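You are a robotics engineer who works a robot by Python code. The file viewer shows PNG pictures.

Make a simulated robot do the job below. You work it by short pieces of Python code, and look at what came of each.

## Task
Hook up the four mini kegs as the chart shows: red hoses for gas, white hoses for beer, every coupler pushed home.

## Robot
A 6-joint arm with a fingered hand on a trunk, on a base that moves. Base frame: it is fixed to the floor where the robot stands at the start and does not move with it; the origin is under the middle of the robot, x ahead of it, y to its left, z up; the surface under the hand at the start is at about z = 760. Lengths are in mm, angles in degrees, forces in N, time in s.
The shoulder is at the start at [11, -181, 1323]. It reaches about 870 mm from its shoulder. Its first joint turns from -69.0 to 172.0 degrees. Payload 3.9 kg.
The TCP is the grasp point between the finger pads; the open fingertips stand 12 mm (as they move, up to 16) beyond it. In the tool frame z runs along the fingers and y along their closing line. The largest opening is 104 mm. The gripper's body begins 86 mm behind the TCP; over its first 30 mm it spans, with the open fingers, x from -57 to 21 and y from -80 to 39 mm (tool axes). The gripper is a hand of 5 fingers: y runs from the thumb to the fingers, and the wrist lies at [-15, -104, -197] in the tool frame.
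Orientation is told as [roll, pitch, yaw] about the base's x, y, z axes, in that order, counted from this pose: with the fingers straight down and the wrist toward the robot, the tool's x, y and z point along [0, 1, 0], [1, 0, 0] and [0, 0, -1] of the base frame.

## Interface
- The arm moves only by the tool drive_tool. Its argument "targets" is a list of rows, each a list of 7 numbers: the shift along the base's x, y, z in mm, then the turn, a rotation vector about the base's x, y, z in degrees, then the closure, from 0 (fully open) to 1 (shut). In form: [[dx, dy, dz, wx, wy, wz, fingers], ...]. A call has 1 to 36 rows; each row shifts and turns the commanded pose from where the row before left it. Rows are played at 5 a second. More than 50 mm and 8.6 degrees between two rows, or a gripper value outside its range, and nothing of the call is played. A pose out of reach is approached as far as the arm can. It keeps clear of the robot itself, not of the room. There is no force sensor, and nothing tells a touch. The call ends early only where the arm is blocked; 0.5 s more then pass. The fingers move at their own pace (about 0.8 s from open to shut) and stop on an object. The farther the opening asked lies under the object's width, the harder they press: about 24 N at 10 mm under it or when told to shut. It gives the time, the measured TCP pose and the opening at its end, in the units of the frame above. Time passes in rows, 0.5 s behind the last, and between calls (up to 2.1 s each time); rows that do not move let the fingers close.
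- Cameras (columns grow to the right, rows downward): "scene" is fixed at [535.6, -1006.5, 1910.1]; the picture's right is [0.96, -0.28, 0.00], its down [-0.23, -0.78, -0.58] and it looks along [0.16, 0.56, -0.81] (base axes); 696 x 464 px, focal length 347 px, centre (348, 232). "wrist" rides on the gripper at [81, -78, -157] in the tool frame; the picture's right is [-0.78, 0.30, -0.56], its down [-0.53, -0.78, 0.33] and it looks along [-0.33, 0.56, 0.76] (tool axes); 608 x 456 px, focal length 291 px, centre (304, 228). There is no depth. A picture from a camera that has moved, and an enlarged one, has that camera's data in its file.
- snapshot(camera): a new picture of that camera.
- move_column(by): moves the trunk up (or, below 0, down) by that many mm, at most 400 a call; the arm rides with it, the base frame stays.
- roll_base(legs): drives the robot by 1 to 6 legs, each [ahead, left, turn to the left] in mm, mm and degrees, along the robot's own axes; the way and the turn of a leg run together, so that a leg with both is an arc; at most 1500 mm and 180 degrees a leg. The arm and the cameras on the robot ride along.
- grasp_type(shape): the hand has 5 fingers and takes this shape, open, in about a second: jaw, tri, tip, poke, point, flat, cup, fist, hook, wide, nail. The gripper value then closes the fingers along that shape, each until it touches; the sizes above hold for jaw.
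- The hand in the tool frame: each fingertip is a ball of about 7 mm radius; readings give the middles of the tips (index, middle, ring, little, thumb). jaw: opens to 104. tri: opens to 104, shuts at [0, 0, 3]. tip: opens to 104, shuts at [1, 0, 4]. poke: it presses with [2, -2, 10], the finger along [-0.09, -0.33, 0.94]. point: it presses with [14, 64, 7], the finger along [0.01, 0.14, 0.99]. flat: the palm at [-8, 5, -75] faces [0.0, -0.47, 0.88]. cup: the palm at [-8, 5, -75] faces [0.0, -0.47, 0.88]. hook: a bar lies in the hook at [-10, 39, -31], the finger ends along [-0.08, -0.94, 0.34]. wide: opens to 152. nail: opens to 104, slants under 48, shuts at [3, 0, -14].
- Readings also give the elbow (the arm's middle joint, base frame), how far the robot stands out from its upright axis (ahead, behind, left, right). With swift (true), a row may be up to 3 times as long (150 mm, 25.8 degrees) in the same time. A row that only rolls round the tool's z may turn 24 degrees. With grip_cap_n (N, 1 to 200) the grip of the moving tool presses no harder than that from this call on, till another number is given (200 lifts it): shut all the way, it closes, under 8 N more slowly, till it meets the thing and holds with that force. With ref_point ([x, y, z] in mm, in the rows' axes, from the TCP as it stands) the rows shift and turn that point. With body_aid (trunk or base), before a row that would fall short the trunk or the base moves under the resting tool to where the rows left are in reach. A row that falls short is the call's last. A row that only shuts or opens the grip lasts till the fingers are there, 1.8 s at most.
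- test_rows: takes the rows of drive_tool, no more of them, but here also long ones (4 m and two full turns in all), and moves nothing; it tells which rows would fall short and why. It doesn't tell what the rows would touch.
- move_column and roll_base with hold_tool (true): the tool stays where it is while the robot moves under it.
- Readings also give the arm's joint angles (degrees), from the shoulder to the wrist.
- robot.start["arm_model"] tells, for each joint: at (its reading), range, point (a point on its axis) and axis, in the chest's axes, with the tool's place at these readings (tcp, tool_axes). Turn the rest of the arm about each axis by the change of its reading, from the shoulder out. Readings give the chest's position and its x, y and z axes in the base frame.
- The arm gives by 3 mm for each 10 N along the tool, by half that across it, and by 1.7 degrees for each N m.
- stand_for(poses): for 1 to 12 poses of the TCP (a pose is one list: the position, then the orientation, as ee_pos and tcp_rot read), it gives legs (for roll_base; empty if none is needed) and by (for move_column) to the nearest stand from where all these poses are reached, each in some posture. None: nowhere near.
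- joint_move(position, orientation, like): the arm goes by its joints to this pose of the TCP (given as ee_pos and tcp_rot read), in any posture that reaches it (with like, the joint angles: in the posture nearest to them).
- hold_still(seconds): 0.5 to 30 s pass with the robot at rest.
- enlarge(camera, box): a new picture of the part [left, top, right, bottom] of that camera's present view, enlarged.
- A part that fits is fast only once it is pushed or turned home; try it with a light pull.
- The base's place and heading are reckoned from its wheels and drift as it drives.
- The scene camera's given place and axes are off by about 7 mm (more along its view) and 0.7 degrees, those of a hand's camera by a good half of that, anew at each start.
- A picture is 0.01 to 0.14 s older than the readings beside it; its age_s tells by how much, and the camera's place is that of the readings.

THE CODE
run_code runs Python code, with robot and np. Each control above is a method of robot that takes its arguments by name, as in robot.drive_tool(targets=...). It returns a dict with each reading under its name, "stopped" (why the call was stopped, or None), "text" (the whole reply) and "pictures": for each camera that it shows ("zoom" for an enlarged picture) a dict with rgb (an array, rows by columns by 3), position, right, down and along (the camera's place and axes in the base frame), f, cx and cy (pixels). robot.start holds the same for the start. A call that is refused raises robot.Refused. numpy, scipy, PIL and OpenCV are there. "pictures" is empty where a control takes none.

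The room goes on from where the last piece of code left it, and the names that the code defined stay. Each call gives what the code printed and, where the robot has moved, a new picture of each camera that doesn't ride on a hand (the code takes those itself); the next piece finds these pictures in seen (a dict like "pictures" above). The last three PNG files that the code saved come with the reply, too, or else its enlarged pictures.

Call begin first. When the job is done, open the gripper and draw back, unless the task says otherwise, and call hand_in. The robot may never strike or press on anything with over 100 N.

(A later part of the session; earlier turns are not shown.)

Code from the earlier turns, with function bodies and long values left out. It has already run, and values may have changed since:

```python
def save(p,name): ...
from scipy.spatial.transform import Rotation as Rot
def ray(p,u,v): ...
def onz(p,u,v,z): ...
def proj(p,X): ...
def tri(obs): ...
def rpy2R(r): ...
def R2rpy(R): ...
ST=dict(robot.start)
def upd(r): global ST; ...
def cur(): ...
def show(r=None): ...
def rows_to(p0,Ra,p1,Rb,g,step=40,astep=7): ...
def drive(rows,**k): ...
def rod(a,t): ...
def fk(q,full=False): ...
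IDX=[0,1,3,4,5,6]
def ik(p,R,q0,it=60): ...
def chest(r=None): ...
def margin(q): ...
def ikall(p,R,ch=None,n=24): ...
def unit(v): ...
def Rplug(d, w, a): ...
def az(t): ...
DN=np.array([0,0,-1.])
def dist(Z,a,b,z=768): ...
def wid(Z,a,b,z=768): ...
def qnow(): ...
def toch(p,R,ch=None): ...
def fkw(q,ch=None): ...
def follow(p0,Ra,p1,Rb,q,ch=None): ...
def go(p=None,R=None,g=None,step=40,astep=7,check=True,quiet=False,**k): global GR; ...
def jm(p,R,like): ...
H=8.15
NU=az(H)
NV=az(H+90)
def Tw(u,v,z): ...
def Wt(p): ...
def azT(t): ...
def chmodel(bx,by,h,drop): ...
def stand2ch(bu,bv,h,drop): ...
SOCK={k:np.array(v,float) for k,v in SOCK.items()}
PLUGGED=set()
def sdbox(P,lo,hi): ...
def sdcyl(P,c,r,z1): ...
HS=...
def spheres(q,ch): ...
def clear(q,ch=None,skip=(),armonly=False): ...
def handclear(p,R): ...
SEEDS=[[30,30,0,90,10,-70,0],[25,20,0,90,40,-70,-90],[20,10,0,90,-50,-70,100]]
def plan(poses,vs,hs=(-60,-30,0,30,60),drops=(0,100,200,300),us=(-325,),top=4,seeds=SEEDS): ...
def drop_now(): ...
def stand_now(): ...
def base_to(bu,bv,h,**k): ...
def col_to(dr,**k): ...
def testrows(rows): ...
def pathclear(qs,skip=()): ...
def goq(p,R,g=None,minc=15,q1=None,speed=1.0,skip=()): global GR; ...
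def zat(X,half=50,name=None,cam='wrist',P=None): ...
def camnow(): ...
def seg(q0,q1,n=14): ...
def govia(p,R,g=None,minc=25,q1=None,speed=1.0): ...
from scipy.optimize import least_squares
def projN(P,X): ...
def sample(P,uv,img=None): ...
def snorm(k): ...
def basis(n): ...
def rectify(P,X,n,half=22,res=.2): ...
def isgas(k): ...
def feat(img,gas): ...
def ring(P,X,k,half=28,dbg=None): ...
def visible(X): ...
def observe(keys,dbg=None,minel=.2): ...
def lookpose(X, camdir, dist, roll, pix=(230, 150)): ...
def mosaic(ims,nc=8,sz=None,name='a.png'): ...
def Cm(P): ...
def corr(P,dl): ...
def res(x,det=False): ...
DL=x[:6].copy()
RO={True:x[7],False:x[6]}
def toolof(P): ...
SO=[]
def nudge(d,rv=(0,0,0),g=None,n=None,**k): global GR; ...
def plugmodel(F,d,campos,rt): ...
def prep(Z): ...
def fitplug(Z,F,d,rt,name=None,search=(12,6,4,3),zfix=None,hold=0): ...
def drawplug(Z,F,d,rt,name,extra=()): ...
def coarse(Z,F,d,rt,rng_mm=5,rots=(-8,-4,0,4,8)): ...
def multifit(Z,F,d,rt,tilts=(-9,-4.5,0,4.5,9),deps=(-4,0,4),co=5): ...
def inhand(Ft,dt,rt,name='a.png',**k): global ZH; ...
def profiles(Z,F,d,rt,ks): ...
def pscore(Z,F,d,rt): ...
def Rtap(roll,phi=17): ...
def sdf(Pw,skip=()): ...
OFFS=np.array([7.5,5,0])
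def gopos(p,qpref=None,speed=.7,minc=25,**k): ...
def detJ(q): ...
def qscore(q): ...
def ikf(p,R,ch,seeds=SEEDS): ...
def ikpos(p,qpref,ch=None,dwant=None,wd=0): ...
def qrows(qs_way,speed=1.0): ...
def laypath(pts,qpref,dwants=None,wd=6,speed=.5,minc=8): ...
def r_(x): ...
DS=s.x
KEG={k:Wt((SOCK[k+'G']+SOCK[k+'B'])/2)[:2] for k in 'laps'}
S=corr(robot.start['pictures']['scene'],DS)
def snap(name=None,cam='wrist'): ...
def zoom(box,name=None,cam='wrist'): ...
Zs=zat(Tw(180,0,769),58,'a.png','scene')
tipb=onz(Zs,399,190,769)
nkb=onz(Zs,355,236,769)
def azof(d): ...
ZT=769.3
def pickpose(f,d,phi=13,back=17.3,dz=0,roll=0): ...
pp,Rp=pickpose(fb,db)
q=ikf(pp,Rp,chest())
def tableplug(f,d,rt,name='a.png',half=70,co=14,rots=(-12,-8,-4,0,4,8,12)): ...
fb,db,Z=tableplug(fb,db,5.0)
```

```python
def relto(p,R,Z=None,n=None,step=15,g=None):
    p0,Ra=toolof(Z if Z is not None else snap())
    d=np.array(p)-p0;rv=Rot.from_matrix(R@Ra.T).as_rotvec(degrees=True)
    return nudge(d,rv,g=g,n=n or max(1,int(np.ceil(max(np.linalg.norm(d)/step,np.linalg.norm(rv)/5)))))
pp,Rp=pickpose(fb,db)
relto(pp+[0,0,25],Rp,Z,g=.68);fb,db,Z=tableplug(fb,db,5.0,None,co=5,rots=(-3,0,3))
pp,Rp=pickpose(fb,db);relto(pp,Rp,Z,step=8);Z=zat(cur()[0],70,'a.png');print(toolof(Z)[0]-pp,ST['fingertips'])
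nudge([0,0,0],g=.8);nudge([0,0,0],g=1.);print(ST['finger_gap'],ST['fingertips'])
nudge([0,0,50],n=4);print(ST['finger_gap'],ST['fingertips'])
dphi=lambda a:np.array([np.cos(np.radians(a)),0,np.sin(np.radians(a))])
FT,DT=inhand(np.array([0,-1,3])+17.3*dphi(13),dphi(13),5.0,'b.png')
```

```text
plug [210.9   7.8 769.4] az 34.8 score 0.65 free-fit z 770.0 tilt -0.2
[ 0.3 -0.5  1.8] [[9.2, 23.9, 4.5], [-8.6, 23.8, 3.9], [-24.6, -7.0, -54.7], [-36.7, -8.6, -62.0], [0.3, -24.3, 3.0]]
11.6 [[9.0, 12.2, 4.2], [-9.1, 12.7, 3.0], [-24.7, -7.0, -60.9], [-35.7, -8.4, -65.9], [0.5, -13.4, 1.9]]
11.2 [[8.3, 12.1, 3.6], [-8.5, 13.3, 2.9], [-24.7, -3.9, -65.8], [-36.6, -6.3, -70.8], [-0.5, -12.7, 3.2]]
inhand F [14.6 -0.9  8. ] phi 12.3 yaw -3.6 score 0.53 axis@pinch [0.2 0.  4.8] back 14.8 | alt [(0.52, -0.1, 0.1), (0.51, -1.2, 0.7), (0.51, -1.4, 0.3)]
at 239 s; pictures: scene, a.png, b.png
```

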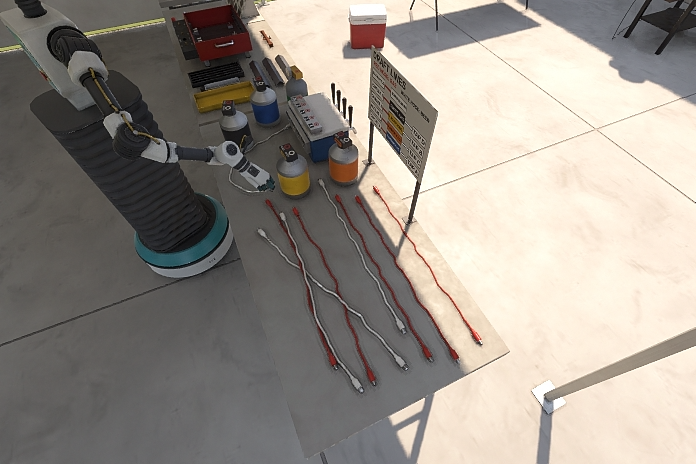

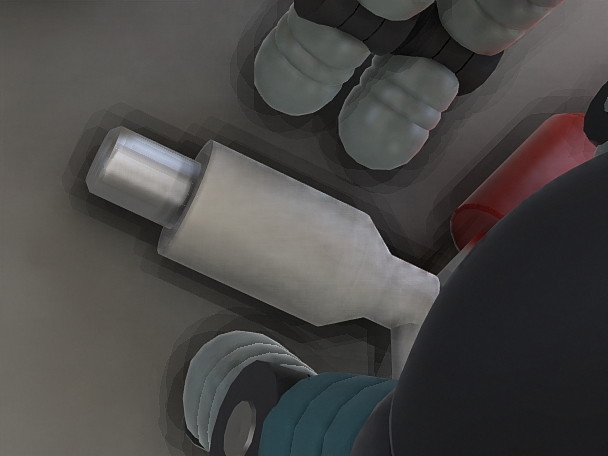

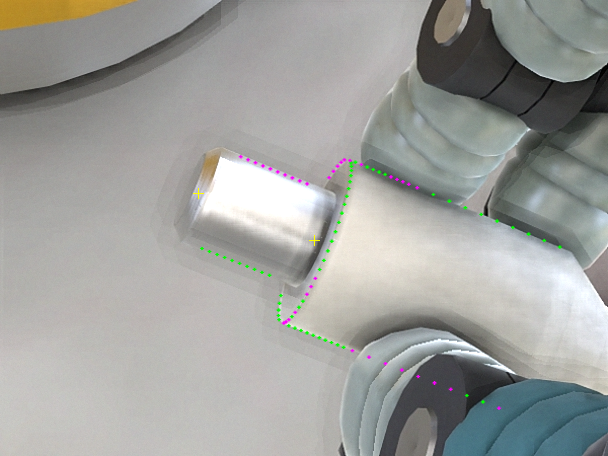

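```python
go(cur()[0]+[0,0,80]-NU*30,step=25)
QH=[70,35,0,80,20,-70,40]
laypath([Tw(150,-30,1050),Tw(130,-80,1200),Tw(110,-110,1350)],QH,speed=.5)
zoom([170,80,330,260],'a.png','scene');FT,DT=inhand(FT,DT,5.0,'b.png')
```

```text
NOT MOVED: would fall short: row 2, 3, 4 (row 2: the arm can't take that pose from this posture; short by 4.0 mm and 0.0 degrees; no clear posture reaches the last pose from here; it does with the base -71.0 mm ahead and 71.0 to the left; it does with the tool turned by [-21.0, -20.0, -7.0] degrees about the base axes; with body_aid the robot looks for a place from which the rows are in reach)
t 253.3 pos [422.1, -51.2, 1351.2] rot [-142.5, -23.8, -50.5] gap 9.5 q [8.3, 68.2, 0.0, 43.1, -76.1, -101.6, -10.7] base [-97.1, 508.7, 30.4] stop None
  T [ 109.9 -110.5 1351.2]
inhand F [13.9 -0.4  9. ] phi 10.8 yaw -3.4 score 0.61 axis@pinch [-0.   0.5  6.3] back 14.2 | alt [(0.53, -1.0, 0.5), (0.53, -1.0, 0.5), (0.53, -0.9, 0.4)]
at 253 s; pictures: scene, a.png, b.png
```

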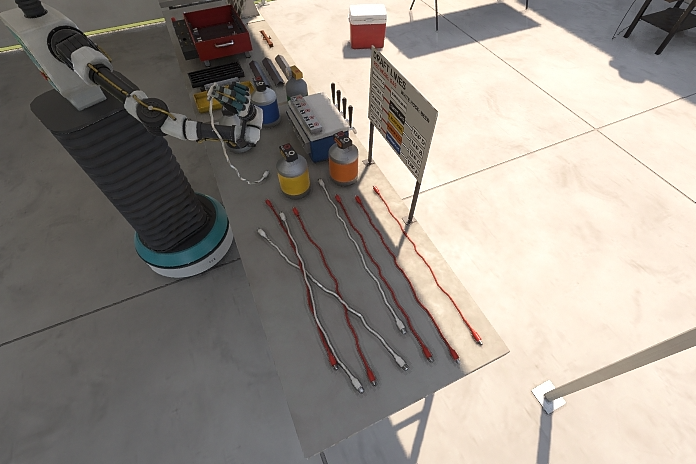

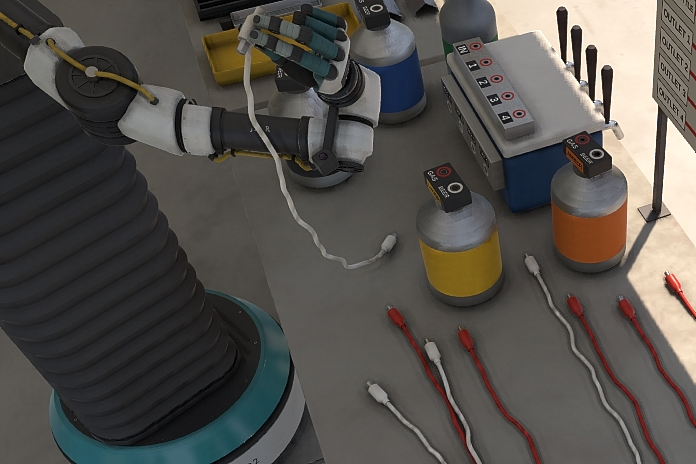

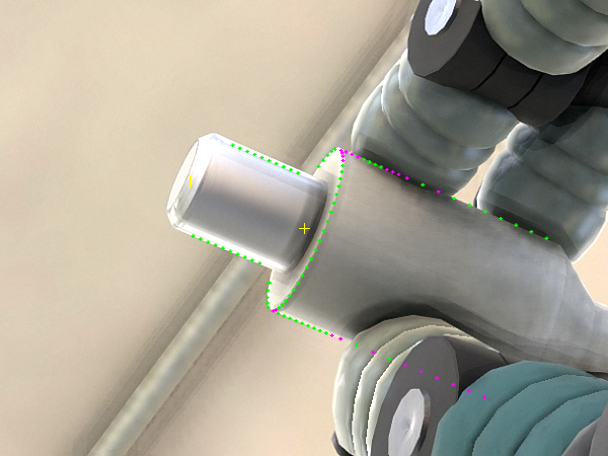

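```python
def ikpos(p,qpref,ch=None,dwant=None,wd=0):
    ch=ch or chest();qpref=np.array(qpref,float);Wq=np.array([.03,.03,.06,.15,.25,.15])
    def r_(x):
        q=qpref.copy();q[IDX]=x;pp,R=fkw(q,ch)
        return np.r_[(pp-p),(x-qpref[IDX])*Wq,60*max(0,detJ(q)+.4),(R@DT-dwant)*wd if dwant is not None else []]
    lo=np.array([-55,12,25,-150,-100,-155]);hi=np.array([160,78,128,150,-25,155])
    x=least_squares(r_,np.clip(qpref[IDX],lo+1,hi-1),bounds=(lo,hi)).x;q=qpref.copy();q[IDX]=x;return q
for P_ in [Tw(110,-110,1400),Tw(80,-150,1560),Tw(70,-150,1490),Tw(110,-20,1400),Tw(170,130,1250)]:
    q=ikpos(P_,[80,40,0,60,20,-70,40]);p,R=fkw(q);print(q,Wt(p),round(detJ(q),2),'d',Wt(R@DT+NU*300.7)*100,'z',Wt(R[:,2]+NU*300.7)*100)
qs=seg(qnow(),ikpos(Tw(110,-110,1400),[80,40,0,60,20,-70,40]),8)
print([(np.round(Wt(fkw(q)[0])).tolist(),round(detJ(q),2)) for q in qs])
```

```text
[  28.    67.4    0.    54.7  -67.5 -100.     1.6] [ 111.9 -111.4 1400.7] -0.55 d [-12.5 -60.5 -78.6] z [-88.1 -41.7  22.3]
[  98.8   66.2    0.    78.1  -18.7 -100.    26.5] [  80.3 -150.4 1560.3] -0.39 d [91.8 24.1 31.5] z [ 55.4 -34.3 -75.9]
[  66.1   69.8    0.    70.2  -44.3 -100.    15.2] [  70.7 -150.7 1490.6] -0.4 d [ 83.  -20.8 -51.8] z [-36.6 -61.  -70.3]
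[  22.6   63.8    0.    60.8  -83.2 -100.   -16.6] [ 134.   -24.8 1408.4] -0.7 d [-42.2 -67.8 -60.2] z [-80.7 -25.   53.6]
[  1.6  45.4   0.  120.4 -56.2 -98.3  22.9] [ 170.6  130.1 1249.9] -0.38 d [ 66.7   8.4 -74. ] z [  9.7 -95.7 -27.5]
[([109.0, -107.0, 1359.0], np.float64(-0.51)), ([109.0, -107.0, 1365.0], np.float64(-0.52)), ([110.0, -108.0, 1371.0], np.float64(-0.53)), ([110.0, -109.0, 1376.0], np.float64(-0.53)), ([111.0, -109.0, 1382.0], np.float64(-0.54)), ([111.0, -110.0, 1388.0], np.float64(-0.54)), ([112.0, -111.0, 1394.0], np.float64(-0.55)), ([112.0, -111.0, 1401.0], np.float64(-0.55))]
at 253 s; pictures: none, as the robot has not moved
```

```python
def info(q,ch=None):
    p,R=fkw(q,ch);return f"q{np.round(q).astype(int).tolist()} T{np.round(Wt(p)).astype(int).tolist()} det {detJ(q):.2f} d{np.round(Wt(R@DT+NU*300.7)*100).astype(int).tolist()} z{np.round(Wt(R[:,2]+NU*300.7)*100).astype(int).tolist()} cl{clear(q,ch)}"
QS=[]
for P_ in [Tw(90,-250,1480),Tw(75,-310,1550),Tw(70,-300,1500),Tw(110,-170,1440),Tw(170,-10,1320),Tw(230,140,1170),Tw(290,280,1020)]:
    q=ikpos(P_,[80,50,0,60,0,-80,50]);QS.append(q);print(info(q))
for q in seg(qnow(),QS[0],6): print('  ',info(q))
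R=Rtap(50,11);q=ikf(SOCK['A']-NU*70,R,chest());print(info(q),qscore(q))
```

```text
q[119, 68, 0, 47, -26, -89, 45] T[90, -250, 1480] det -0.38 d[83, -10, 54] z[68, -10, -72] cl(441, 'kegs', 16)
q[136, 66, 0, 41, -27, -69, 58] T[75, -309, 1550] det -0.35 d[44, -18, 88] z[93, -23, -30] cl(456, 'kegs', 15)
q[131, 67, 0, 41, -32, -76, 53] T[70, -300, 1500] det -0.36 d[67, -20, 72] z[81, -21, -55] cl(453, 'kegs', 15)
q[62, 70, 0, 64, -38, -100, 33] T[110, -170, 1440] det -0.40 d[90, -21, -37] z[-25, -56, -79] cl(377, 'kegs', 17)
q[1, 64, 0, 82, -66, -100, 16] T[171, -10, 1320] det -0.56 d[26, -70, -67] z[-51, -79, 34] cl(165, 'kegl', 12)
q[1, 46, 0, 117, -35, -94, 42] T[230, 140, 1170] det -0.39 d[63, 48, -61] z[26, -74, -62] cl(168, 'kegs', 12)
q[9, 32, 0, 110, 0, -82, 49] T[290, 280, 1020] det -0.66 d[32, 94, -14] z[21, -2, -98] cl(89, 'kegs', 8)
   q[27, 68, 0, 44, -68, -99, -1] T[93, -143, 1380] det -0.49 d[-35, -52, -78] z[-90, -27, 35] cl(237, 'kegl', 12)
   q[45, 68, 0, 45, -59, -97, 8] T[82, -176, 1392] det -0.47 d[11, -40, -91] z[-90, -41, -14] cl(303, 'kegl', 12)
   q[63, 68, 0, 45, -51, -95, 17] T[81, -202, 1399] det -0.45 d[57, -24, -79] z[-68, -44, -59] cl(360, 'kegl', 23)
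   q[82, 68, 0, 46, -43, -93, 26] T[88, -221, 1412] det -0.43 d[90, -12, -43] z[-26, -37, -89] cl(393, 'kegs', 17)
   q[100, 68, 0, 47, -34, -91, 36] T[95, -236, 1438] det -0.41 d[100, -6, 7] z[24, -24, -94] cl(420, 'kegs', 17)
   q[119, 68, 0, 47, -26, -89, 45] T[90, -250, 1480] det -0.38 d[83, -10, 54] z[68, -10, -72] cl(441, 'kegs', 16)
q[36, 22, 0, 51, 29, -79, 105] T[351, 363, 842] det -1.03 d[100, 4, 5] z[19, 75, -63] cl(43, 'kegs', 25) 26.079478094844262
at 253 s; pictures: none, as the robot has not moved
```

```python
rows,PP=qrows([qnow(),QS[0],QS[1]],.5);print(len(rows),testrows(rows))
if not testrows(rows): drive(rows);show()
upd(robot.hold_still(seconds=3))
zoom([170,130,400,330],'a.png','scene');FT,DT=inhand(FT,DT,5.0,'b.png');print(ST['fingertips'])
```

```text
48 None
t 264.9 pos [416.3, -254.7, 1549.3] rot [72.6, 6.8, -98.3] gap 7.2 q [131.9, 67.1, 0.0, 44.9, -23.4, -71.3, 58.4] base [-97.1, 508.7, 30.4] stop None
inhand F [12.5 -0.7 11.1] phi 9.2 yaw -5.5 score 0.63 axis@pinch [-0.3  0.6  9. ] back 13.1 | alt [(0.62, -3.3, 1.0), (0.62, -3.6, 1.1), (0.62, -3.4, 1.0)]
[[8.7, 10.8, 5.0], [-8.1, 13.0, 4.0], [-24.7, -3.9, -65.8], [-37.1, -5.5, -71.5], [-1.6, -12.4, 2.2]]
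at 269 s; pictures: scene, a.png, b.png
```

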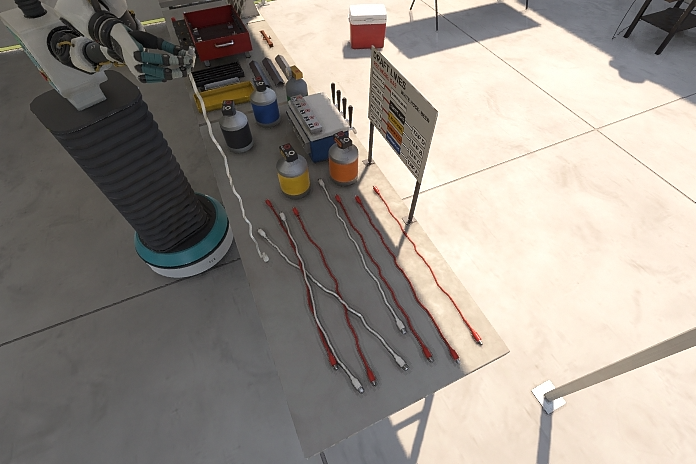

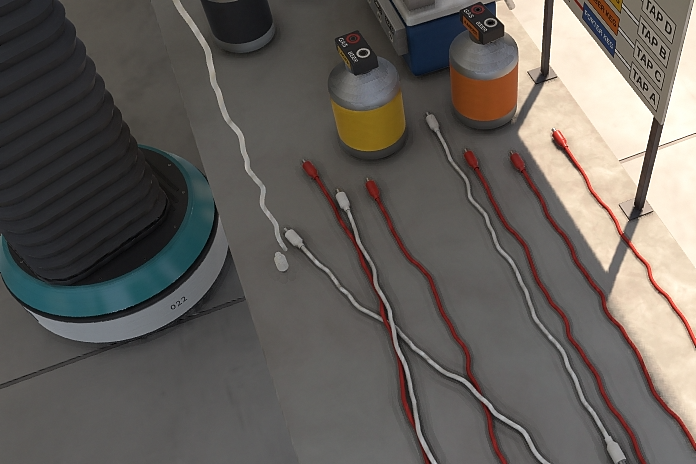

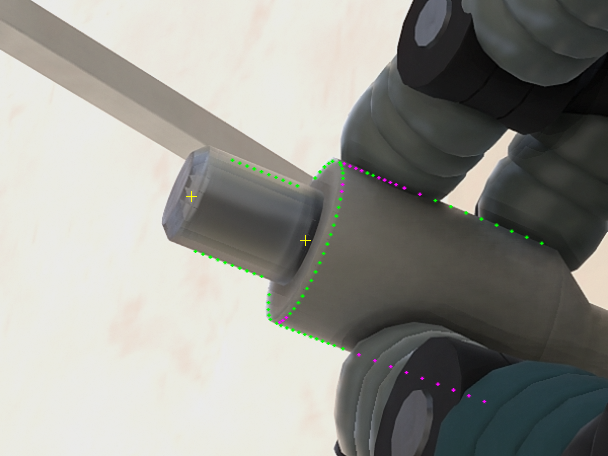

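```python
nudge([0,0,-30],n=1,grip_cap_n=7);print(ST['finger_gap'])
Rv=Rplug(azT(70),DN,10)
qa=ikf(Tw(230,250,900),Rv,chest());print(info(qa))
way=[qnow(),QS[3],ikpos(Tw(150,30,1250),[30,55,0,100,-20,-95,40]),ikpos(Tw(190,160,1080),[10,45,0,115,-10,-85,50]),qa]
for a,b_ in zip(way[:-1],way[1:]):
    for q in seg(a,b_,3): print(info(q))
```

```text
8.4
q[-11, 43, 0, 107, 15, -63, 63] T[230, 250, 900] det -0.56 d[25, 97, 1] z[6, 16, -98] cl(59, 'kegs', 12)
q[88, 78, 0, 59, -11, -85, 59] T[100, -265, 1497] det -0.12 d[83, -4, 56] z[64, -35, -68] cl(430, 'kegs', 16)
q[75, 74, 0, 61, -24, -92, 46] T[110, -222, 1468] det -0.25 d[100, -5, 8] z[20, -48, -85] cl(407, 'kegs', 17)
q[62, 70, 0, 64, -38, -100, 33] T[110, -171, 1442] det -0.40 d[91, -17, -37] z[-25, -56, -79] cl(378, 'kegs', 17)
q[36, 67, 0, 72, -50, -100, 25] T[150, -104, 1412] det -0.49 d[64, -34, -68] z[-54, -76, -35] cl(324, 'kegl', 23)
q[10, 64, 0, 80, -61, -100, 16] T[172, -33, 1342] det -0.57 d[31, -57, -76] z[-56, -81, 17] cl(200, 'kegl', 12)
q[-16, 61, 0, 88, -73, -100, 8] T[152, 30, 1250] det -0.61 d[4, -78, -63] z[-35, -71, 61] cl(148, 'kegl', 12)
q[-14, 54, 0, 99, -60, -98, 21] T[164, 39, 1186] det -0.58 d[26, -38, -89] z[-20, -96, 17] cl(129, 'kegs', 0)
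q[-12, 47, 0, 110, -47, -95, 33] T[179, 83, 1123] det -0.50 d[42, 14, -90] z[0, -95, -32] cl(92, 'kegs', 12)
q[-10, 40, 0, 121, -33, -93, 46] T[190, 160, 1080] det -0.39 d[48, 60, -64] z[20, -66, -72] cl(102, 'kegs', 12)
q[-10, 41, 0, 116, -17, -83, 51] T[219, 184, 1010] det -0.44 d[34, 80, -50] z[19, -44, -88] cl(81, 'kegs', 12)
q[-11, 42, 0, 112, -1, -73, 57] T[230, 216, 947] det -0.50 d[25, 93, -27] z[13, -15, -98] cl(66, 'kegs', 12)
q[-11, 43, 0, 107, 15, -63, 63] T[230, 250, 900] det -0.56 d[25, 97, 1] z[6, 16, -98] cl(59, 'kegs', 12)
at 273 s; pictures: scene
```

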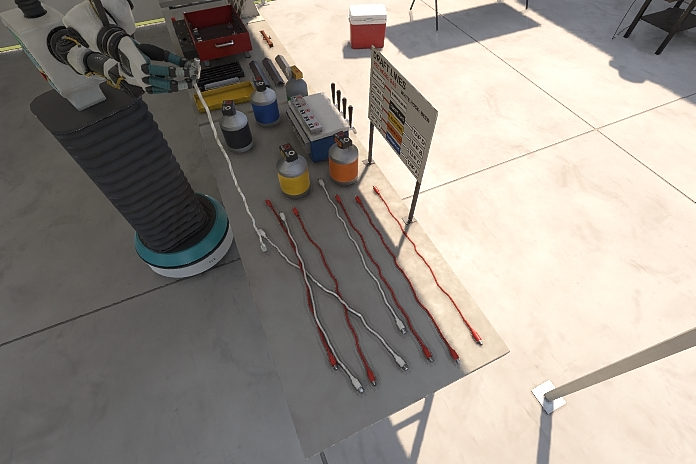

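```python
print(info(qnow()))
way=[qnow(),QS[3],np.array([10,60,0,92,-42,-100,32.]),np.array([-10,42,0,118,-30,-92,46.]),qa]
for a,b_ in zip(way[:-1],way[1:]):
    for q in seg(a,b_,2): print(info(q))
rows,PP=qrows(way,.9);t=testrows(rows);print(len(rows),t)
if not t and Wt(PP)[:,0].max()<260: drive(rows);show()
zoom([170,100,400,300],'a.png','scene');Z=zat(cur()[0],70,'b.png')
```

```text
q[102, 82, 0, 56, 3, -77, 71] T[74, -304, 1528] det -0.01 d[42, -13, 90] z[93, -23, -29] cl(444, 'kegs', 16)
q[82, 76, 0, 60, -18, -88, 52] T[107, -245, 1482] det -0.18 d[94, -3, 33] z[43, -42, -80] cl(420, 'kegs', 17)
q[62, 70, 0, 64, -38, -100, 33] T[110, -171, 1442] det -0.40 d[91, -17, -37] z[-25, -56, -79] cl(378, 'kegs', 17)
q[36, 65, 0, 78, -40, -100, 32] T[188, -87, 1385] det -0.48 d[80, -13, -59] z[-32, -80, -52] cl(321, 'kegl', 23)
q[10, 60, 0, 92, -42, -100, 32] T[214, -12, 1269] det -0.49 d[60, -9, -79] z[-25, -93, -28] cl(225, 'kegl', 12)
q[0, 51, 0, 105, -36, -96, 39] T[226, 65, 1158] det -0.50 d[56, 27, -79] z[1, -87, -49] cl(153, 'kegs', 12)
q[-10, 42, 0, 118, -30, -92, 46] T[197, 147, 1064] det -0.42 d[44, 59, -67] z[16, -67, -73] cl(90, 'kegs', 12)
q[-10, 42, 0, 113, -8, -78, 54] T[227, 192, 969] det -0.48 d[28, 87, -41] z[14, -30, -94] cl(67, 'kegs', 12)
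q[-11, 43, 0, 107, 15, -63, 63] T[230, 250, 900] det -0.56 d[25, 97, 1] z[6, 16, -98] cl(59, 'kegs', 12)
39 None
t 284.8 pos [488.5, 322.8, 901.5] rot [10.0, -0.1, -11.6] gap 8.3 q [-11.3, 42.6, 0.0, 107.9, 14.5, -63.9, 62.9] base [-97.1, 508.7, 30.4] stop None
at 285 s; pictures: scene, a.png, b.png
```

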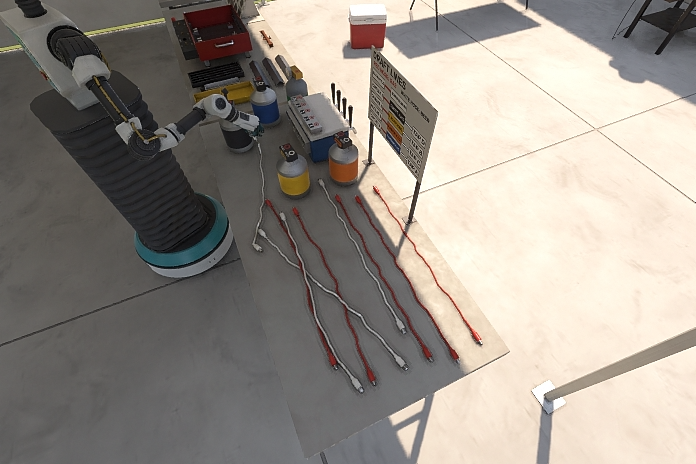

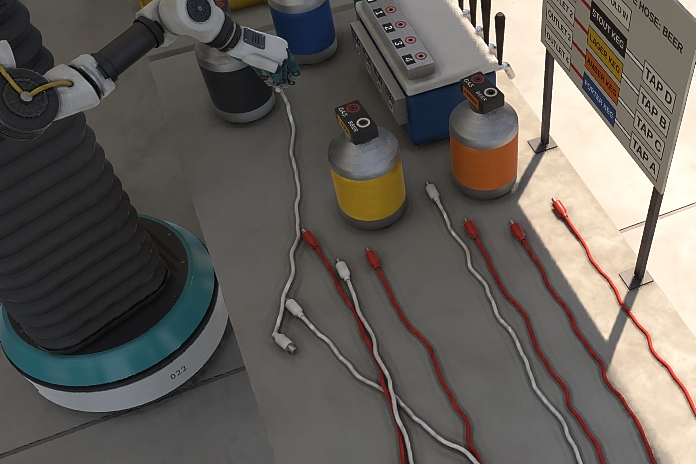

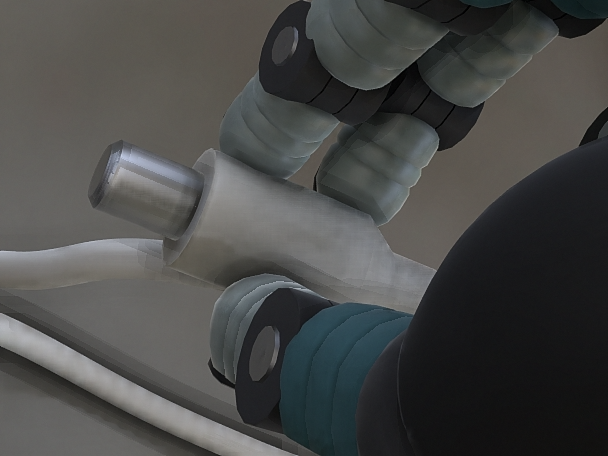

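```python
Rv=Rplug(azT(70),DN,10);print(handclear(Tw(330,330,774),Rv),handclear(Tw(340,350,774),Rplug(azT(60),DN,10)))
govia(Tw(330,330,870),Rv,speed=.5,minc=10)
W=snap('a.png');zoom([170,100,400,300],'b.png','scene')
```

```text
[(-8, 'kegs', 0), (36, 'table', 8), (48, 'kegp', 12)] [(-14, 'kegs', 0), (14, 'kegp', 12), (36, 'table', 8)]
t 287.4 pos [578.0, 416.7, 869.2] rot [10.0, 0.2, -12.0] gap 8.4 q [17.3, 19.7, 0.0, 79.8, 1.5, -63.3, 45.0] base [-97.1, 508.7, 30.4] stop None
at 287 s; pictures: scene, a.png, b.png
```

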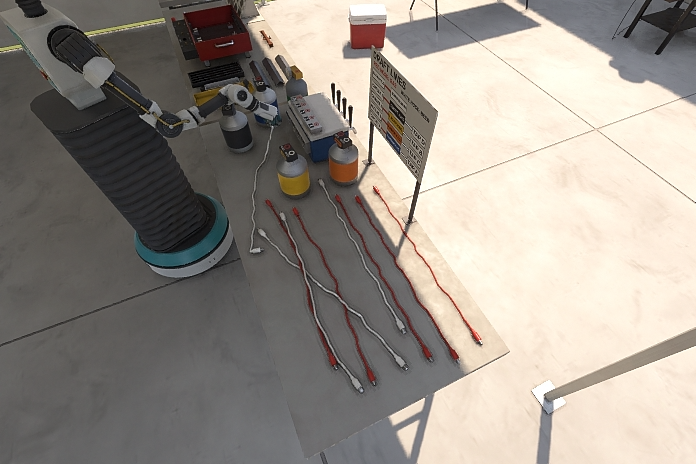

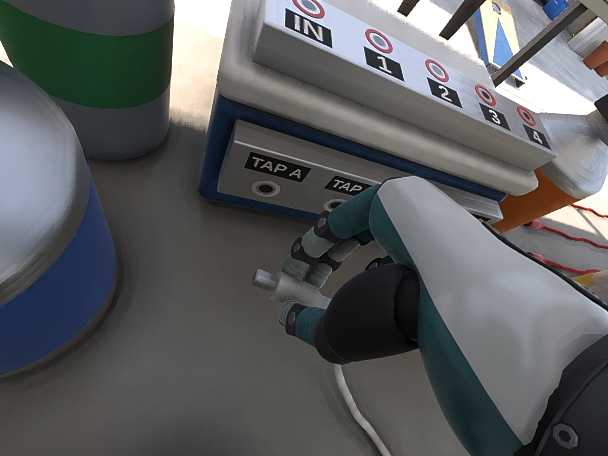

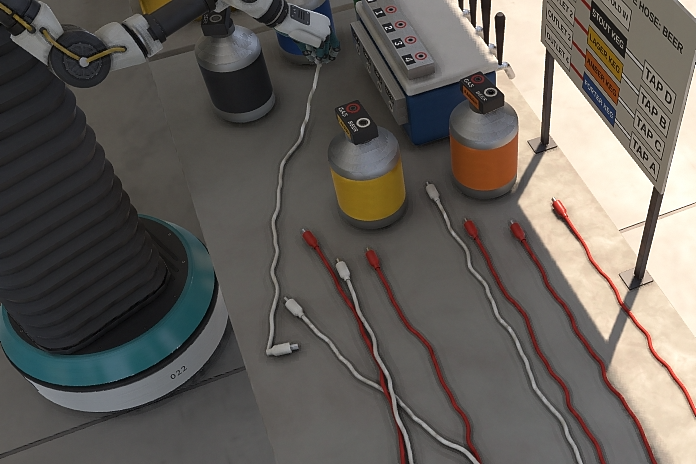

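```python
Rv=Rplug(azT(85),DN,9);print(handclear(Tw(335,285,774),Rv))
govia(Tw(335,290,810),Rv,speed=.5,minc=8);relto(Tw(335,290,779.5),Rv,step=8);show()
nudge([0,0,0],g=.72);show()
p,R=cur();fb,db,Z=tableplug(p+R@FT,R@DT,5.0,co=8)
```

```text
[(18, 'kegs', 12), (36, 'table', 8), (45, 'box', 9)]
STOPPED stopped in row 5: the arm was blocked; the commanded pose is now the measured one
t 289.6 pos [595.5, 400.3, 854.8] rot [10.0, -1.1, -0.7] gap 8.1 q [18.0, 24.2, 0.0, 74.5, 14.0, -55.3, 30.1] base [-97.1, 508.6, 30.4] stop stopped in row 5: the arm was blocked; the commanded pose is now the measured one
STOPPED stopped in row 6: the arm was blocked; the commanded pose is now the measured one
t 292.1 pos [601.7, 396.0, 849.7] rot [10.2, -2.4, 1.3] gap 7.9 q [18.4, 24.9, 0.0, 72.3, 16.3, -51.8, 27.0] base [-97.0, 508.6, 30.4] stop stopped in row 6: the arm was blocked; the commanded pose is now the measured one
t 293.4 pos [601.1, 396.3, 848.6] rot [10.3, -2.4, 1.3] gap 27.6 q [18.4, 24.9, 0.0, 72.2, 16.4, -51.8, 26.9] base [-97.1, 508.7, 30.4] stop None
plug [344.6 324.  769.3] az 84.4 score 0.22 free-fit z 761.0 tilt -0.4
at 293 s; pictures: scene, a.png
```

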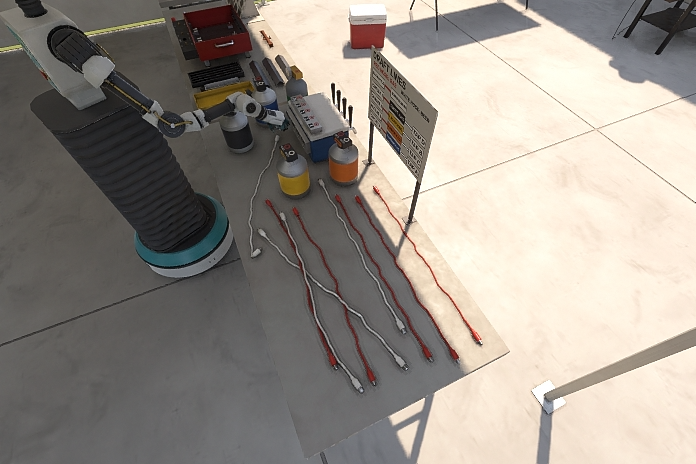

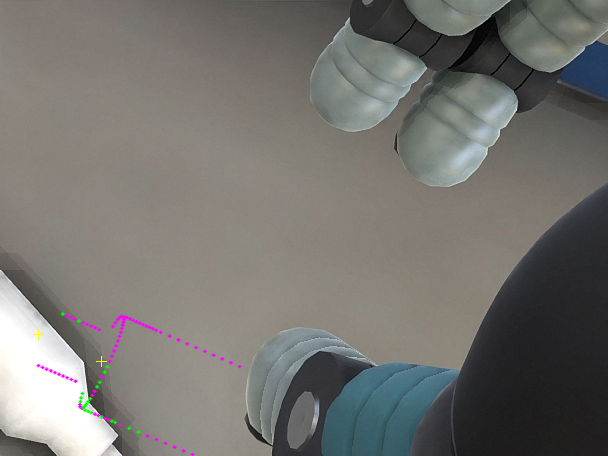

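```python
zoom([120,70,310,200],'a.png','scene');zoom([195,90,305,165],'b.png','scene');W=snap('c.png')
print(ST['text']);S_=spheres(qnow(),chest());print(np.c_[Wt(S_[:,:3]),S_[:,3]].round())
```

```text
clock: 293.4
ee_pos: [601.1, 396.3, 848.6]
tcp_rot: [10.3, -2.4, 1.3]
finger_gap: 27.6
shape: tri
fingertips: [[8.9, 21.3, 3.8], [-8.7, 21.4, 4.0], [-25.3, -5.4, -57.4], [-37.9, -8.0, -63.7], [0.7, -23.3, 3.4]]
joint angles: [18.4, 24.9, 0.0, 72.2, 16.4, -51.8, 26.9]
elbow: [178.7, 293.4, 1049.7]
joints allow a turn about the tool's z of: [90.0, -60.0]
trunk travel left (down, up): [-425.0, 32.0]
robot x, y, heading: [-97.1, 508.7, 30.4]
stands out: [597.0, 316.0, 284.0, 523.0]
chest position: [-118.5, 489.5, 1323.0]
chest axes: [[0.8655, 0.5009, -0.0042], [-0.5009, 0.8655, 0.0032], [0.0053, -0.0007, 1.0]]
[[ 232.  274. 1038.   48.]
 [ 268.  277.  996.   42.]
 [ 296.  280.  963.   36.]
 [ 328.  295.  945.   26.]
 [ 330.  261.  939.   26.]
 [ 364.  295.  926.   22.]
 [ 356.  259.  917.   22.]
 [ 304.  307.  919.   22.]
 [ 313.  310.  885.   13.]
 [ 377.  302.  888.   12.]
 [ 350.  283.  890.   15.]
 [ 347.  260.  892.   14.]
 [ 271.  370. 1017.   28.]
 [ 255.  345. 1025.   22.]
 [-246.  352. 1324.   50.]
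 [-205.  331. 1255.   50.]
 [-163.  311. 1186.   50.]
 [-122.  290. 1117.   50.]
 [ -81.  269. 1048.   50.]
 [ -81.  269. 1048.   46.]
 [ -56.  272. 1042.   46.]
 [ -32.  275. 1036.   46.]
 [  -7.  278. 1030.   46.]
 [  17.  282. 1024.   46.]
 [  17.  282. 1024.   40.]
 [  71.  280. 1028.   40.]
 [ 124.  278. 1031.   40.]
 [ 178.  276. 1035.   40.]
 [ 231.  274. 1039.   40.]]
at 293 s; pictures: a.png, b.png, c.png
```

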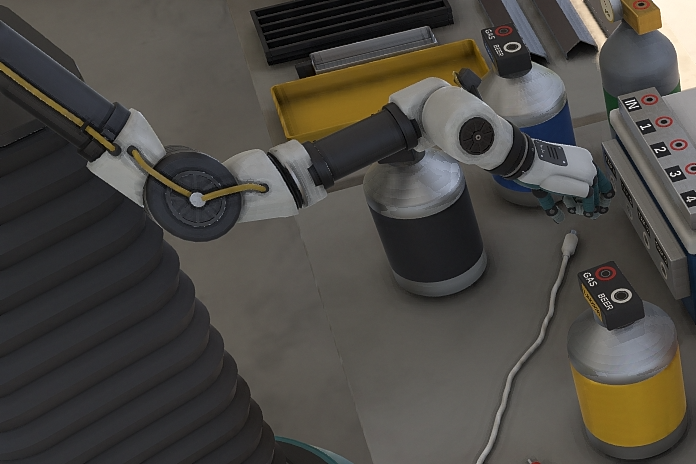

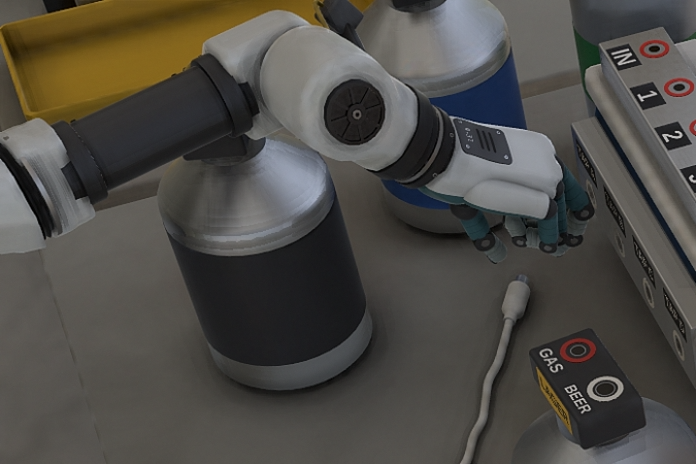

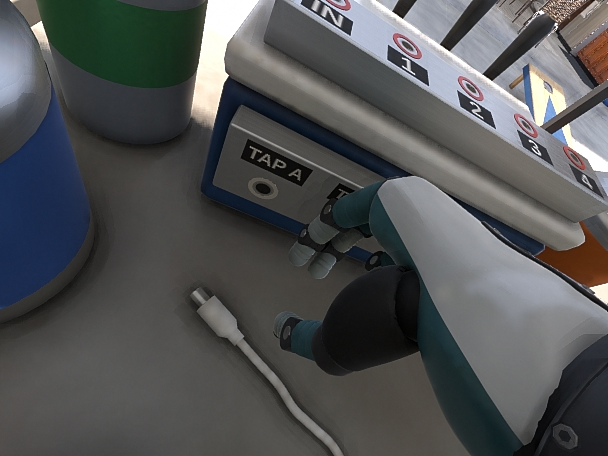

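```python
class Halt(Exception): pass
def drive(rows,allow=False,**k):
    for i in range(0,len(rows),36):
        r=upd(robot.drive_tool(targets=rows[i:i+36],**k))
        if r.get('stopped'):
            print('STOPPED',r['stopped']);show()
            if allow: return r
            raise Halt(r['stopped'])
    return r
def spheres(q,ch):
    cp,cR=ch;p,R,pts,axs=fk(q,True)
    S_=[np.r_[p+R@h[:3],h[3]] for h in HS]
    w0=pts[4]+axs[4]*((pts[5]-pts[4])@axs[4])
    for a,b,r_ in [(pts[1],pts[3],55),(pts[3],pts[4],52),(pts[4],w0,42)]:
        for t in np.linspace(0,1,5): S_.append(np.r_[a+(b-a)*t,r_])
    S_.append(np.r_[w0,48]);S_.append(np.r_[(w0+pts[5])/2,48]);S_.append(np.r_[pts[5]+.35*(pts[5]-w0),42]);S_.append(np.r_[pts[3],62])
    S_=np.array(S_);S_[:,:3]=S_[:,:3]@cR.T+cp;return S_
print(clear(qnow()))
for q in ([18.0,24.2,0.0,74.5,14.0,-55.3,30.1],[21.9,25.0,0.0,56.9,37.5,-43.7,1.5],[17.3,19.7,0.0,79.8,1.5,-63.3,45.0]): print(clear(np.array(q)))
nudge([0,0,90]-NV*30,n=5);show()
def must(ok):
    if not ok: raise Halt('move not made')
_go,_govia,_goq=go,govia,goq
def GO(*a,**k): must(go(*a,**k))
def GV(*a,**k): must(govia(*a,**k))
dbg=[]
for k in ('sG','sB'):
    o=ring(zat(SOCK[k],58,None,'scene'),SOCK[k],k,34,dbg);print(k,o and (o['X']-SOCK[k],o['inl']))
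zoom([195,90,305,165],'b.png','scene')
```

```text
(6, 'kegs', 29)
(8, 'kegs', 29)
(11, 'kegs', 29)
(11, 'kegs', 27)
t 294.9 pos [605.0, 366.8, 941.3] rot [10.3, -2.4, 1.3] gap 27.6 q [17.1, 34.8, 0.0, 86.3, 24.1, -64.3, 30.9] base [-97.1, 508.7, 30.4] stop None
sG (array([ 1.2, -2.8,  0. ]), np.float64(0.7444444444444445))
sB (array([ 1.6, -3.1,  0. ]), np.float64(0.9))
at 295 s; pictures: scene, b.png
```

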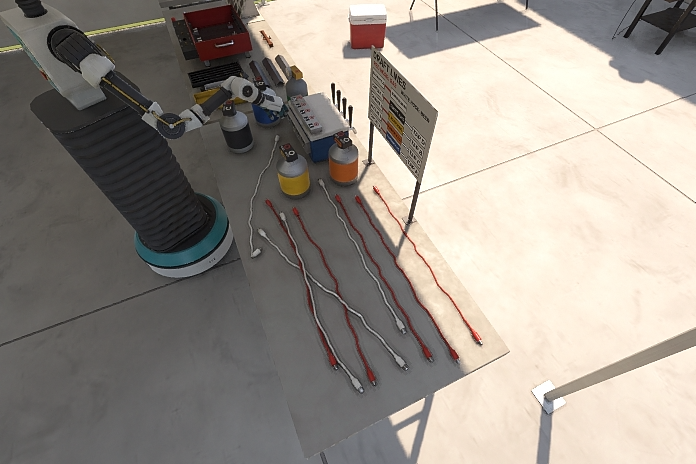

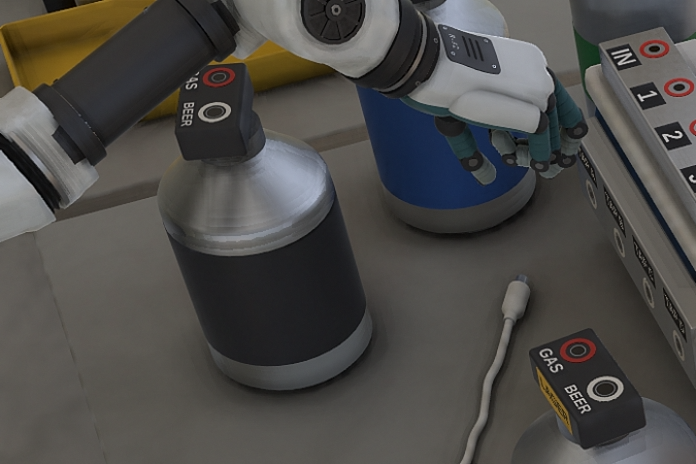

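```python
for o in SO:
    if o['k'] in ('sG','sB','pB','lG'):
        o2=ring(zat(SOCK[o['k']],58,None,'scene'),SOCK[o['k']],o['k'],34);print(o['k'],o2['X']-onz(corr(o['P'],DS),*o['uv'],SOCK[o['k']][2]))
MAP={k:v.copy() for k,v in SOCK.items()};OFF0=OFFS.copy();DRIFT=np.zeros(3);S0=dict(S)
def setdrift(d):
    global DRIFT,OFFS,KEG,S
    DRIFT=np.array(d,float)
    for k in MAP: SOCK[k]=MAP[k]+DRIFT
    OFFS=OFF0+[DRIFT@NU,DRIFT@NV,0];KEG={k:Wt((SOCK[k+'G']+SOCK[k+'B'])/2)[:2] for k in 'laps'}
    S=dict(S0);S['position']=S0['position']+DRIFT
def scorr(p):
    p=corr(p,DS);p['position']=p['position']+DRIFT;return p
def snap(name=None,cam='wrist'):
    p=robot.snapshot(camera=cam)['pictures'][cam]
    if name: save(p,name)
    return corr(p,DL) if cam=='wrist' else scorr(p)
def zoom(box,name=None,cam='wrist'):
    p=robot.enlarge(camera=cam,box=[int(b) for b in box])['pictures']['zoom']
    if name: save(p,name)
    return corr(p,DL) if cam=='wrist' else scorr(p)
def ring3d(o):
    P=o['P'];return P['position']+(o['X']-P['position'])*RO[isgas(o['k'])]/o['rad']
def redrift(keys=None,apply=True):
    ob=observe([k for k in (keys or SOCK) if k not in PLUGGED],minel=.25);ob=[o for o in ob if o['inl']>.85];D=[]
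    for o in ob:
        k=o['k']
        if k in 'ABCD':
            oo,d=ray(o['P'],*o['uv']);X=oo+d*(MAP[k][2]-oo[2])/d[2] if d[2]<-.35 else ring3d(o)
        else: X=onz(o['P'],*o['uv'],MAP[k][2])
        D.append(X-MAP[k]);print('  ',k,X-MAP[k],'size-based',ring3d(o)-MAP[k],round(o['inl'],2))
    if D and apply: d=np.median(D,0);d[2]=0;setdrift(d);print('drift',DRIFT)
    return ob
redrift()
fb,db,Z=tableplug(Tw(312,335,769),azT(62),5.0,co=25,half=80,rots=range(-24,25,6))
```

```text
lG [ 0. -0.  0.]
pB [-0.  -0.1  0. ]
sG [ 1.2 -2.4  0. ]
sB [ 1.7 -2.2  0. ]
   IN [  0.9 -11.9   0. ] size-based [  1.  -11.9  -0.1] 1.0
   o1 [  0.6 -12.1   0. ] size-based [  0.8 -12.1  -0.2] 1.0
   o2 [  0.2 -12.3   0. ] size-based [  0.3 -12.3  -0.1] 1.0
   A [  0.7 -12.1   0. ] size-based [  0.9 -12.   -0.5] 1.0
   B [  0.2 -11.8   0. ] size-based [  0.2 -11.8   0.1] 1.0
drift [  0.6 -12.1   0. ]
plug [335.  332.6 769.3] az 61.4 score 0.43 free-fit z 766.3 tilt -4.1
at 295 s; pictures: a.png
```

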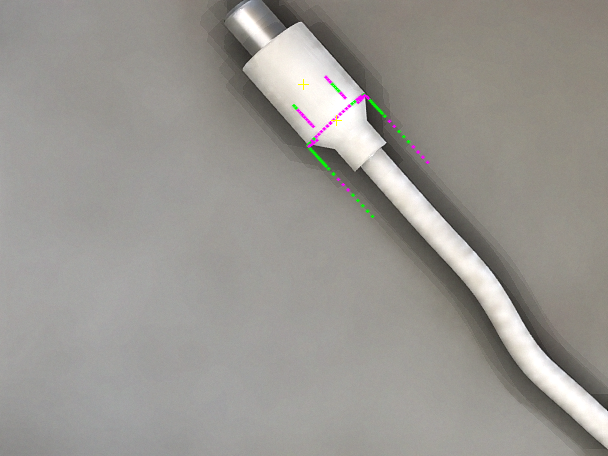

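```python
MAP['sG']+=[1.2,-2.4,0];MAP['sB']+=[1.7,-2.2,0];setdrift(DRIFT)
fb,db,Z=tableplug(fb+db*26,db,5.0,co=8)
def plan(poses,vs,hs=(0,25,50),drops=(0,100,200),us=(-325,),top=4,seeds=SEEDS):
    out=[]
    for bu in us:
      for bv in vs:
        for h in hs:
            for dr in drops:
                ch=stand2ch(bu,bv,h,dr);sc=99;qs=[];cl=(999,)
                for p,R in poses:
                    q=ikf(p,R,ch,([qs[-1]] if qs else [])+seeds )
                    if q is None: sc=None;break
                    qs.append(q);sc=min(sc,qscore(q));cl=min(cl,clear(q,ch,armonly=True))
                if sc is not None: out.append((round(float(min(sc,(cl[0]-10)/1.5)),1),round(sc),cl,(bu,bv,h,dr),[np.round(q[IDX]).astype(int).tolist() for q in qs]))
    out.sort(key=lambda o:-o[0])
    for o in out[:top]: print('  ',o)
    return out
for phi,roll in [(10,-3),(10,5),(20,5),(10,15),(10,25)]:
    pp,Rp=pickpose(fb,db,phi,17.3,-1.8,roll);print(phi,roll,handclear(pp,Rp))
    plan([(pp,Rp)],range(0,800,100),hs=(0,25,50,75),top=2,seeds=SEEDS[:1])
```

```text
plug [348.4 355.4 769.3] az 60.1 score 0.66 free-fit z 770.2 tilt -1.0
10 -3 [(-28, 'kegs', 0), (10, 'kegp', 12), (31, 'table', 8)]
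   (-36.0, 2, (-44, 'kegs', 16), (-325, 500, 75, 0), [[-64, 57, 79, -5, -37, 161]])
   (-36.7, 12, (-45, 'kegs', 13), (-325, 700, 0, 100), [[40, 11, 51, -1, -49, 30]])
10 5 [(0, 'kegs', 0), (16, 'kegp', 12), (31, 'table', 9)]
   (-26.7, 13, (-30, 'kegs', 15), (-325, 400, 75, 0), [[-53, 60, 85, 14, -43, 143]])
   (-36.0, -2, (-44, 'kegs', 13), (-325, 600, 0, 100), [[43, 2, 51, -7, -58, 35]])
20 5 [(-9, 'kegs', 0), (27, 'table', 11), (45, 'kegp', 12)]
   (-14.7, 6, (-12, 'kegs', 16), (-325, 400, 75, 0), [[-56, 57, 82, -3, -34, 162]])
   (-24.7, 13, (-27, 'kegs', 15), (-325, 200, 75, 100), [[-34, 66, 101, 18, -65, 144]])
10 15 [(25, 'table', 9), (28, 'kegp', 12), (31, 'box', 5)]
   (-14.0, 9, (-11, 'kegs', 15), (-325, 400, 75, 0), [[-57, 66, 83, 30, -31, 137]])
   (-16.0, 16, (-14, 'kegs', 13), (-325, 700, 50, 0), [[-24, 60, 52, 69, -30, 53]])
10 25 [(18, 'table', 9), (21, 'box', 5), (44, 'kegp', 12)]
   (2.7, 19, (14, 'kegs', 15), (-325, 300, 50, 200), [[14, 54, 102, 43, -94, 93]])
   (2.0, 31, (13, 'kegs', 13), (-325, 0, 75, 100), [[33, 34, 56, 17, -82, 93]])
at 295 s; pictures: a.png
```

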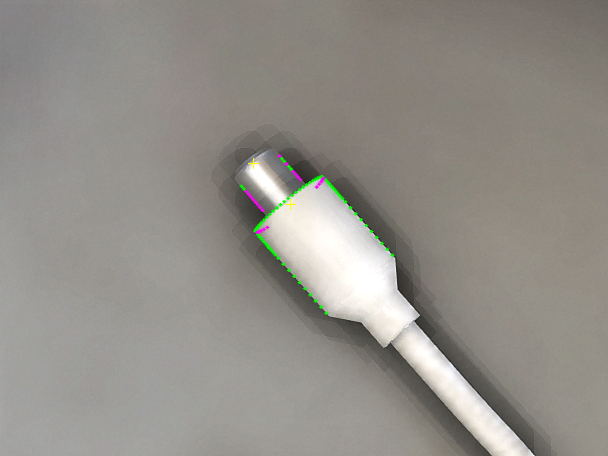

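```python
GO(cur()[0]+[0,0,60]-NV*50)
must(gopos(Tw(230,130,1130),[30,35,0,95,20,-70,40]))
Zs=zat(Tw(70,-290,769),58,'a.png','scene')
```

```text
t 295.8 pos [612.6, 317.8, 1001.0] rot [10.3, -2.4, 1.3] gap 27.6 q [16.3, 46.8, 0.0, 90.1, 35.3, -67.0, 32.8] base [-97.1, 508.7, 30.4] stop None
t 299.9 pos [508.5, 201.5, 1129.2] rot [-51.6, -24.4, 1.6] gap 27.6 q [-3.3, 47.3, 0.0, 115.9, -29.2, -90.3, 29.1] base [-97.1, 508.7, 30.4] stop None
  T [ 231.2  127.4 1129.2] plugdir [ 32.5  45.2 -83.1]
at 300 s; pictures: scene, a.png
```

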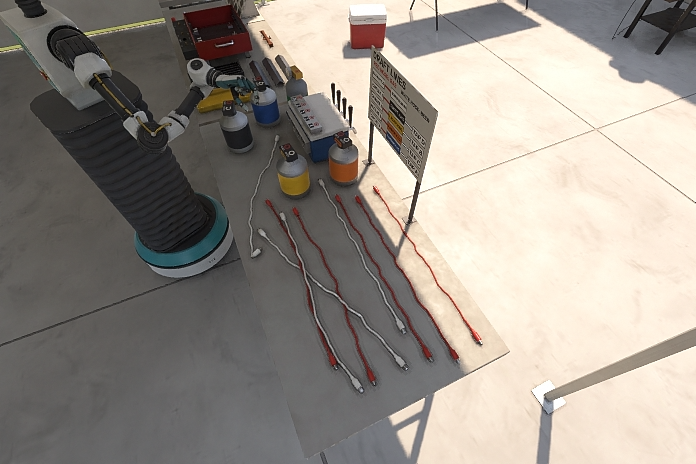

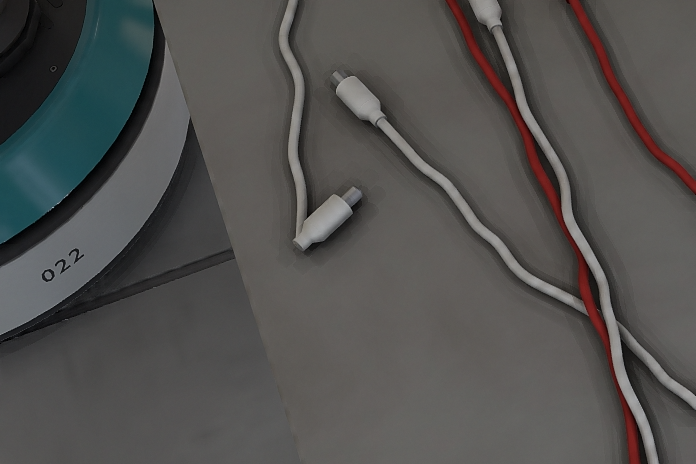

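```python
def fromscene(Zs,tip,neck):
    t=onz(Zs,*tip,ZT);n=onz(Zs,*neck,ZT);d=unit(t-n);f=(t+n)/2+d*13.7;print('scene plug',Wt(f),azof(d),round(np.linalg.norm(t-n)));return f,d
fa,da=fromscene(Zs,(357,191),(299,245))
pp,Rp=pickpose(fa,da,10,17.3,-1.8,-3)
o=plan([(pp,Rp),(pp+[0,0,80],Rp),(pp-NV*180+NU*30+[0,0,30],Rp)],range(-200,500,100),hs=(-20,0,22),us=(-325,-425))
```

```text
scene plug [  73.7 -267.   769.3] 28.2 52
   (29.3, 29, (126, 'table', 15), (-425, 100, 22, 0), [[-17, 31, 87, -13, -62, 104], [-24, 43, 104, -2, -74, 109], [-20, 52, 68, 10, -41, 101]])
   (28.1, 28, (122, 'table', 15), (-425, 200, 0, 100), [[8, 26, 88, -6, -68, 70], [10, 32, 100, 0, -81, 69], [29, 40, 53, 13, -51, 51]])
   (24.9, 25, (121, 'table', 15), (-325, 200, 0, 0), [[-10, 25, 85, -12, -51, 80], [-14, 34, 101, -4, -65, 81], [8, 40, 55, 14, -37, 60]])
   (21.0, 21, (127, 'table', 13), (-325, 300, -20, 200), [[23, 26, 101, 5, -79, 47], [29, 29, 107, 9, -92, 47], [53, 33, 54, 16, -62, 27]])
at 300 s; pictures: none, as the robot has not moved
```

```python
_base_to=base_to
def BASE(bu,bv,h,minc=30,**k):
    x,y,hh=ST['robot x, y, heading'];b=Tw(bu,bv,0);cp,cR=chest();q=qnow();S_=spheres(q,(cp,cR));loc=(S_[:,:3]-[x,y,0]);worst=(999,)
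    if not k.get('hold_tool'):
        path=[(np.array([x,y,0])+(b-[x,y,0])*t,0) for t in np.linspace(0,1,14)]+[(b,(h+H-hh)*t) for t in np.linspace(0,1,10)]
        for c,a in path:
            D=sdf(Rot.from_euler('z',a,degrees=True).apply(loc)+c);worst=min(worst,min((round(float((d-S_[:,3]).min())),kk) for kk,d in D.items()))
        if worst[0]<minc: raise Halt(f'base path clearance {worst}')
    _base_to(bu,bv,h,**k)
    if ST.get('stopped'): raise Halt(ST['stopped'])
def COL(dr,**k):
    col_to(dr,**k)
    if ST.get('stopped'): raise Halt(ST['stopped'])
def hover(f,d,rt,phi=10,g=.68,roll=-3,back=25,name='a.png',up=75,**k):
    pp,Rp=pickpose(f,d,phi,17.3,-1.8,roll);xh=unit([Rp[0,0],Rp[1,0],0])
    GV(pp+[0,0,up]-xh*back,Rp,g=g)
    return tableplug(f,d,rt,name,**k)
def grab(f,d,rt,Z,phi=10,roll=-3,back=18,cap=14,lift=40,g=.68,dz=-1.8):
    global FT,DT,RT
    RT=rt;pp,Rp=pickpose(f,d,phi,back,dz,roll)
    q=ikf(pp,Rp,chest(),[qnow()]);c=clear(q,skip=('table',)) if q is not None else None
    if q is None or c[0]<12: raise Halt(f'pick clearance {c}')
    relto(pp+[0,0,22],Rp,Z,g=g);f,d,Z=tableplug(f,d,rt,None,co=5,rots=(-3,0,3))
    pp,Rp=pickpose(f,d,phi,back,dz,roll);relto(pp+[0,0,3],Rp,Z,step=8);Z=snap();relto(pp,Rp,Z)
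    Z=zat(cur()[0],70,'a.png');print('err',toolof(Z)[0]-pp)
    nudge([0,0,0],g=.8,grip_cap_n=cap);nudge([0,0,0],g=1.);print('gap',ST['finger_gap'],ST['fingertips'])
    nudge([0,0,lift],n=4);print('gap',ST['finger_gap'])
    FT,DT=inhand(np.array([0,0,2.5])+(back-1)*dphi(phi),dphi(phi),rt,'b.png')
BASE(-330,200,0)
fa,da,Z=hover(fa,da,5.0,g=.72,co=22)
```

```text
stand (-329, 188, -0.1, 0.0) None
t 306.5 pos [372.8, -234.0, 846.0] rot [10.1, -3.1, -53.6] gap 27.6 q [-17.2, 34.4, 0.0, 103.1, -5.2, -63.9, 83.7] base [-54.2, 182.1, 8.1] stop None
plug [  72.6 -264.6  769.3] az 28.2 score 0.68 free-fit z 769.2 tilt -0.4
at 307 s; pictures: scene, a.png
```

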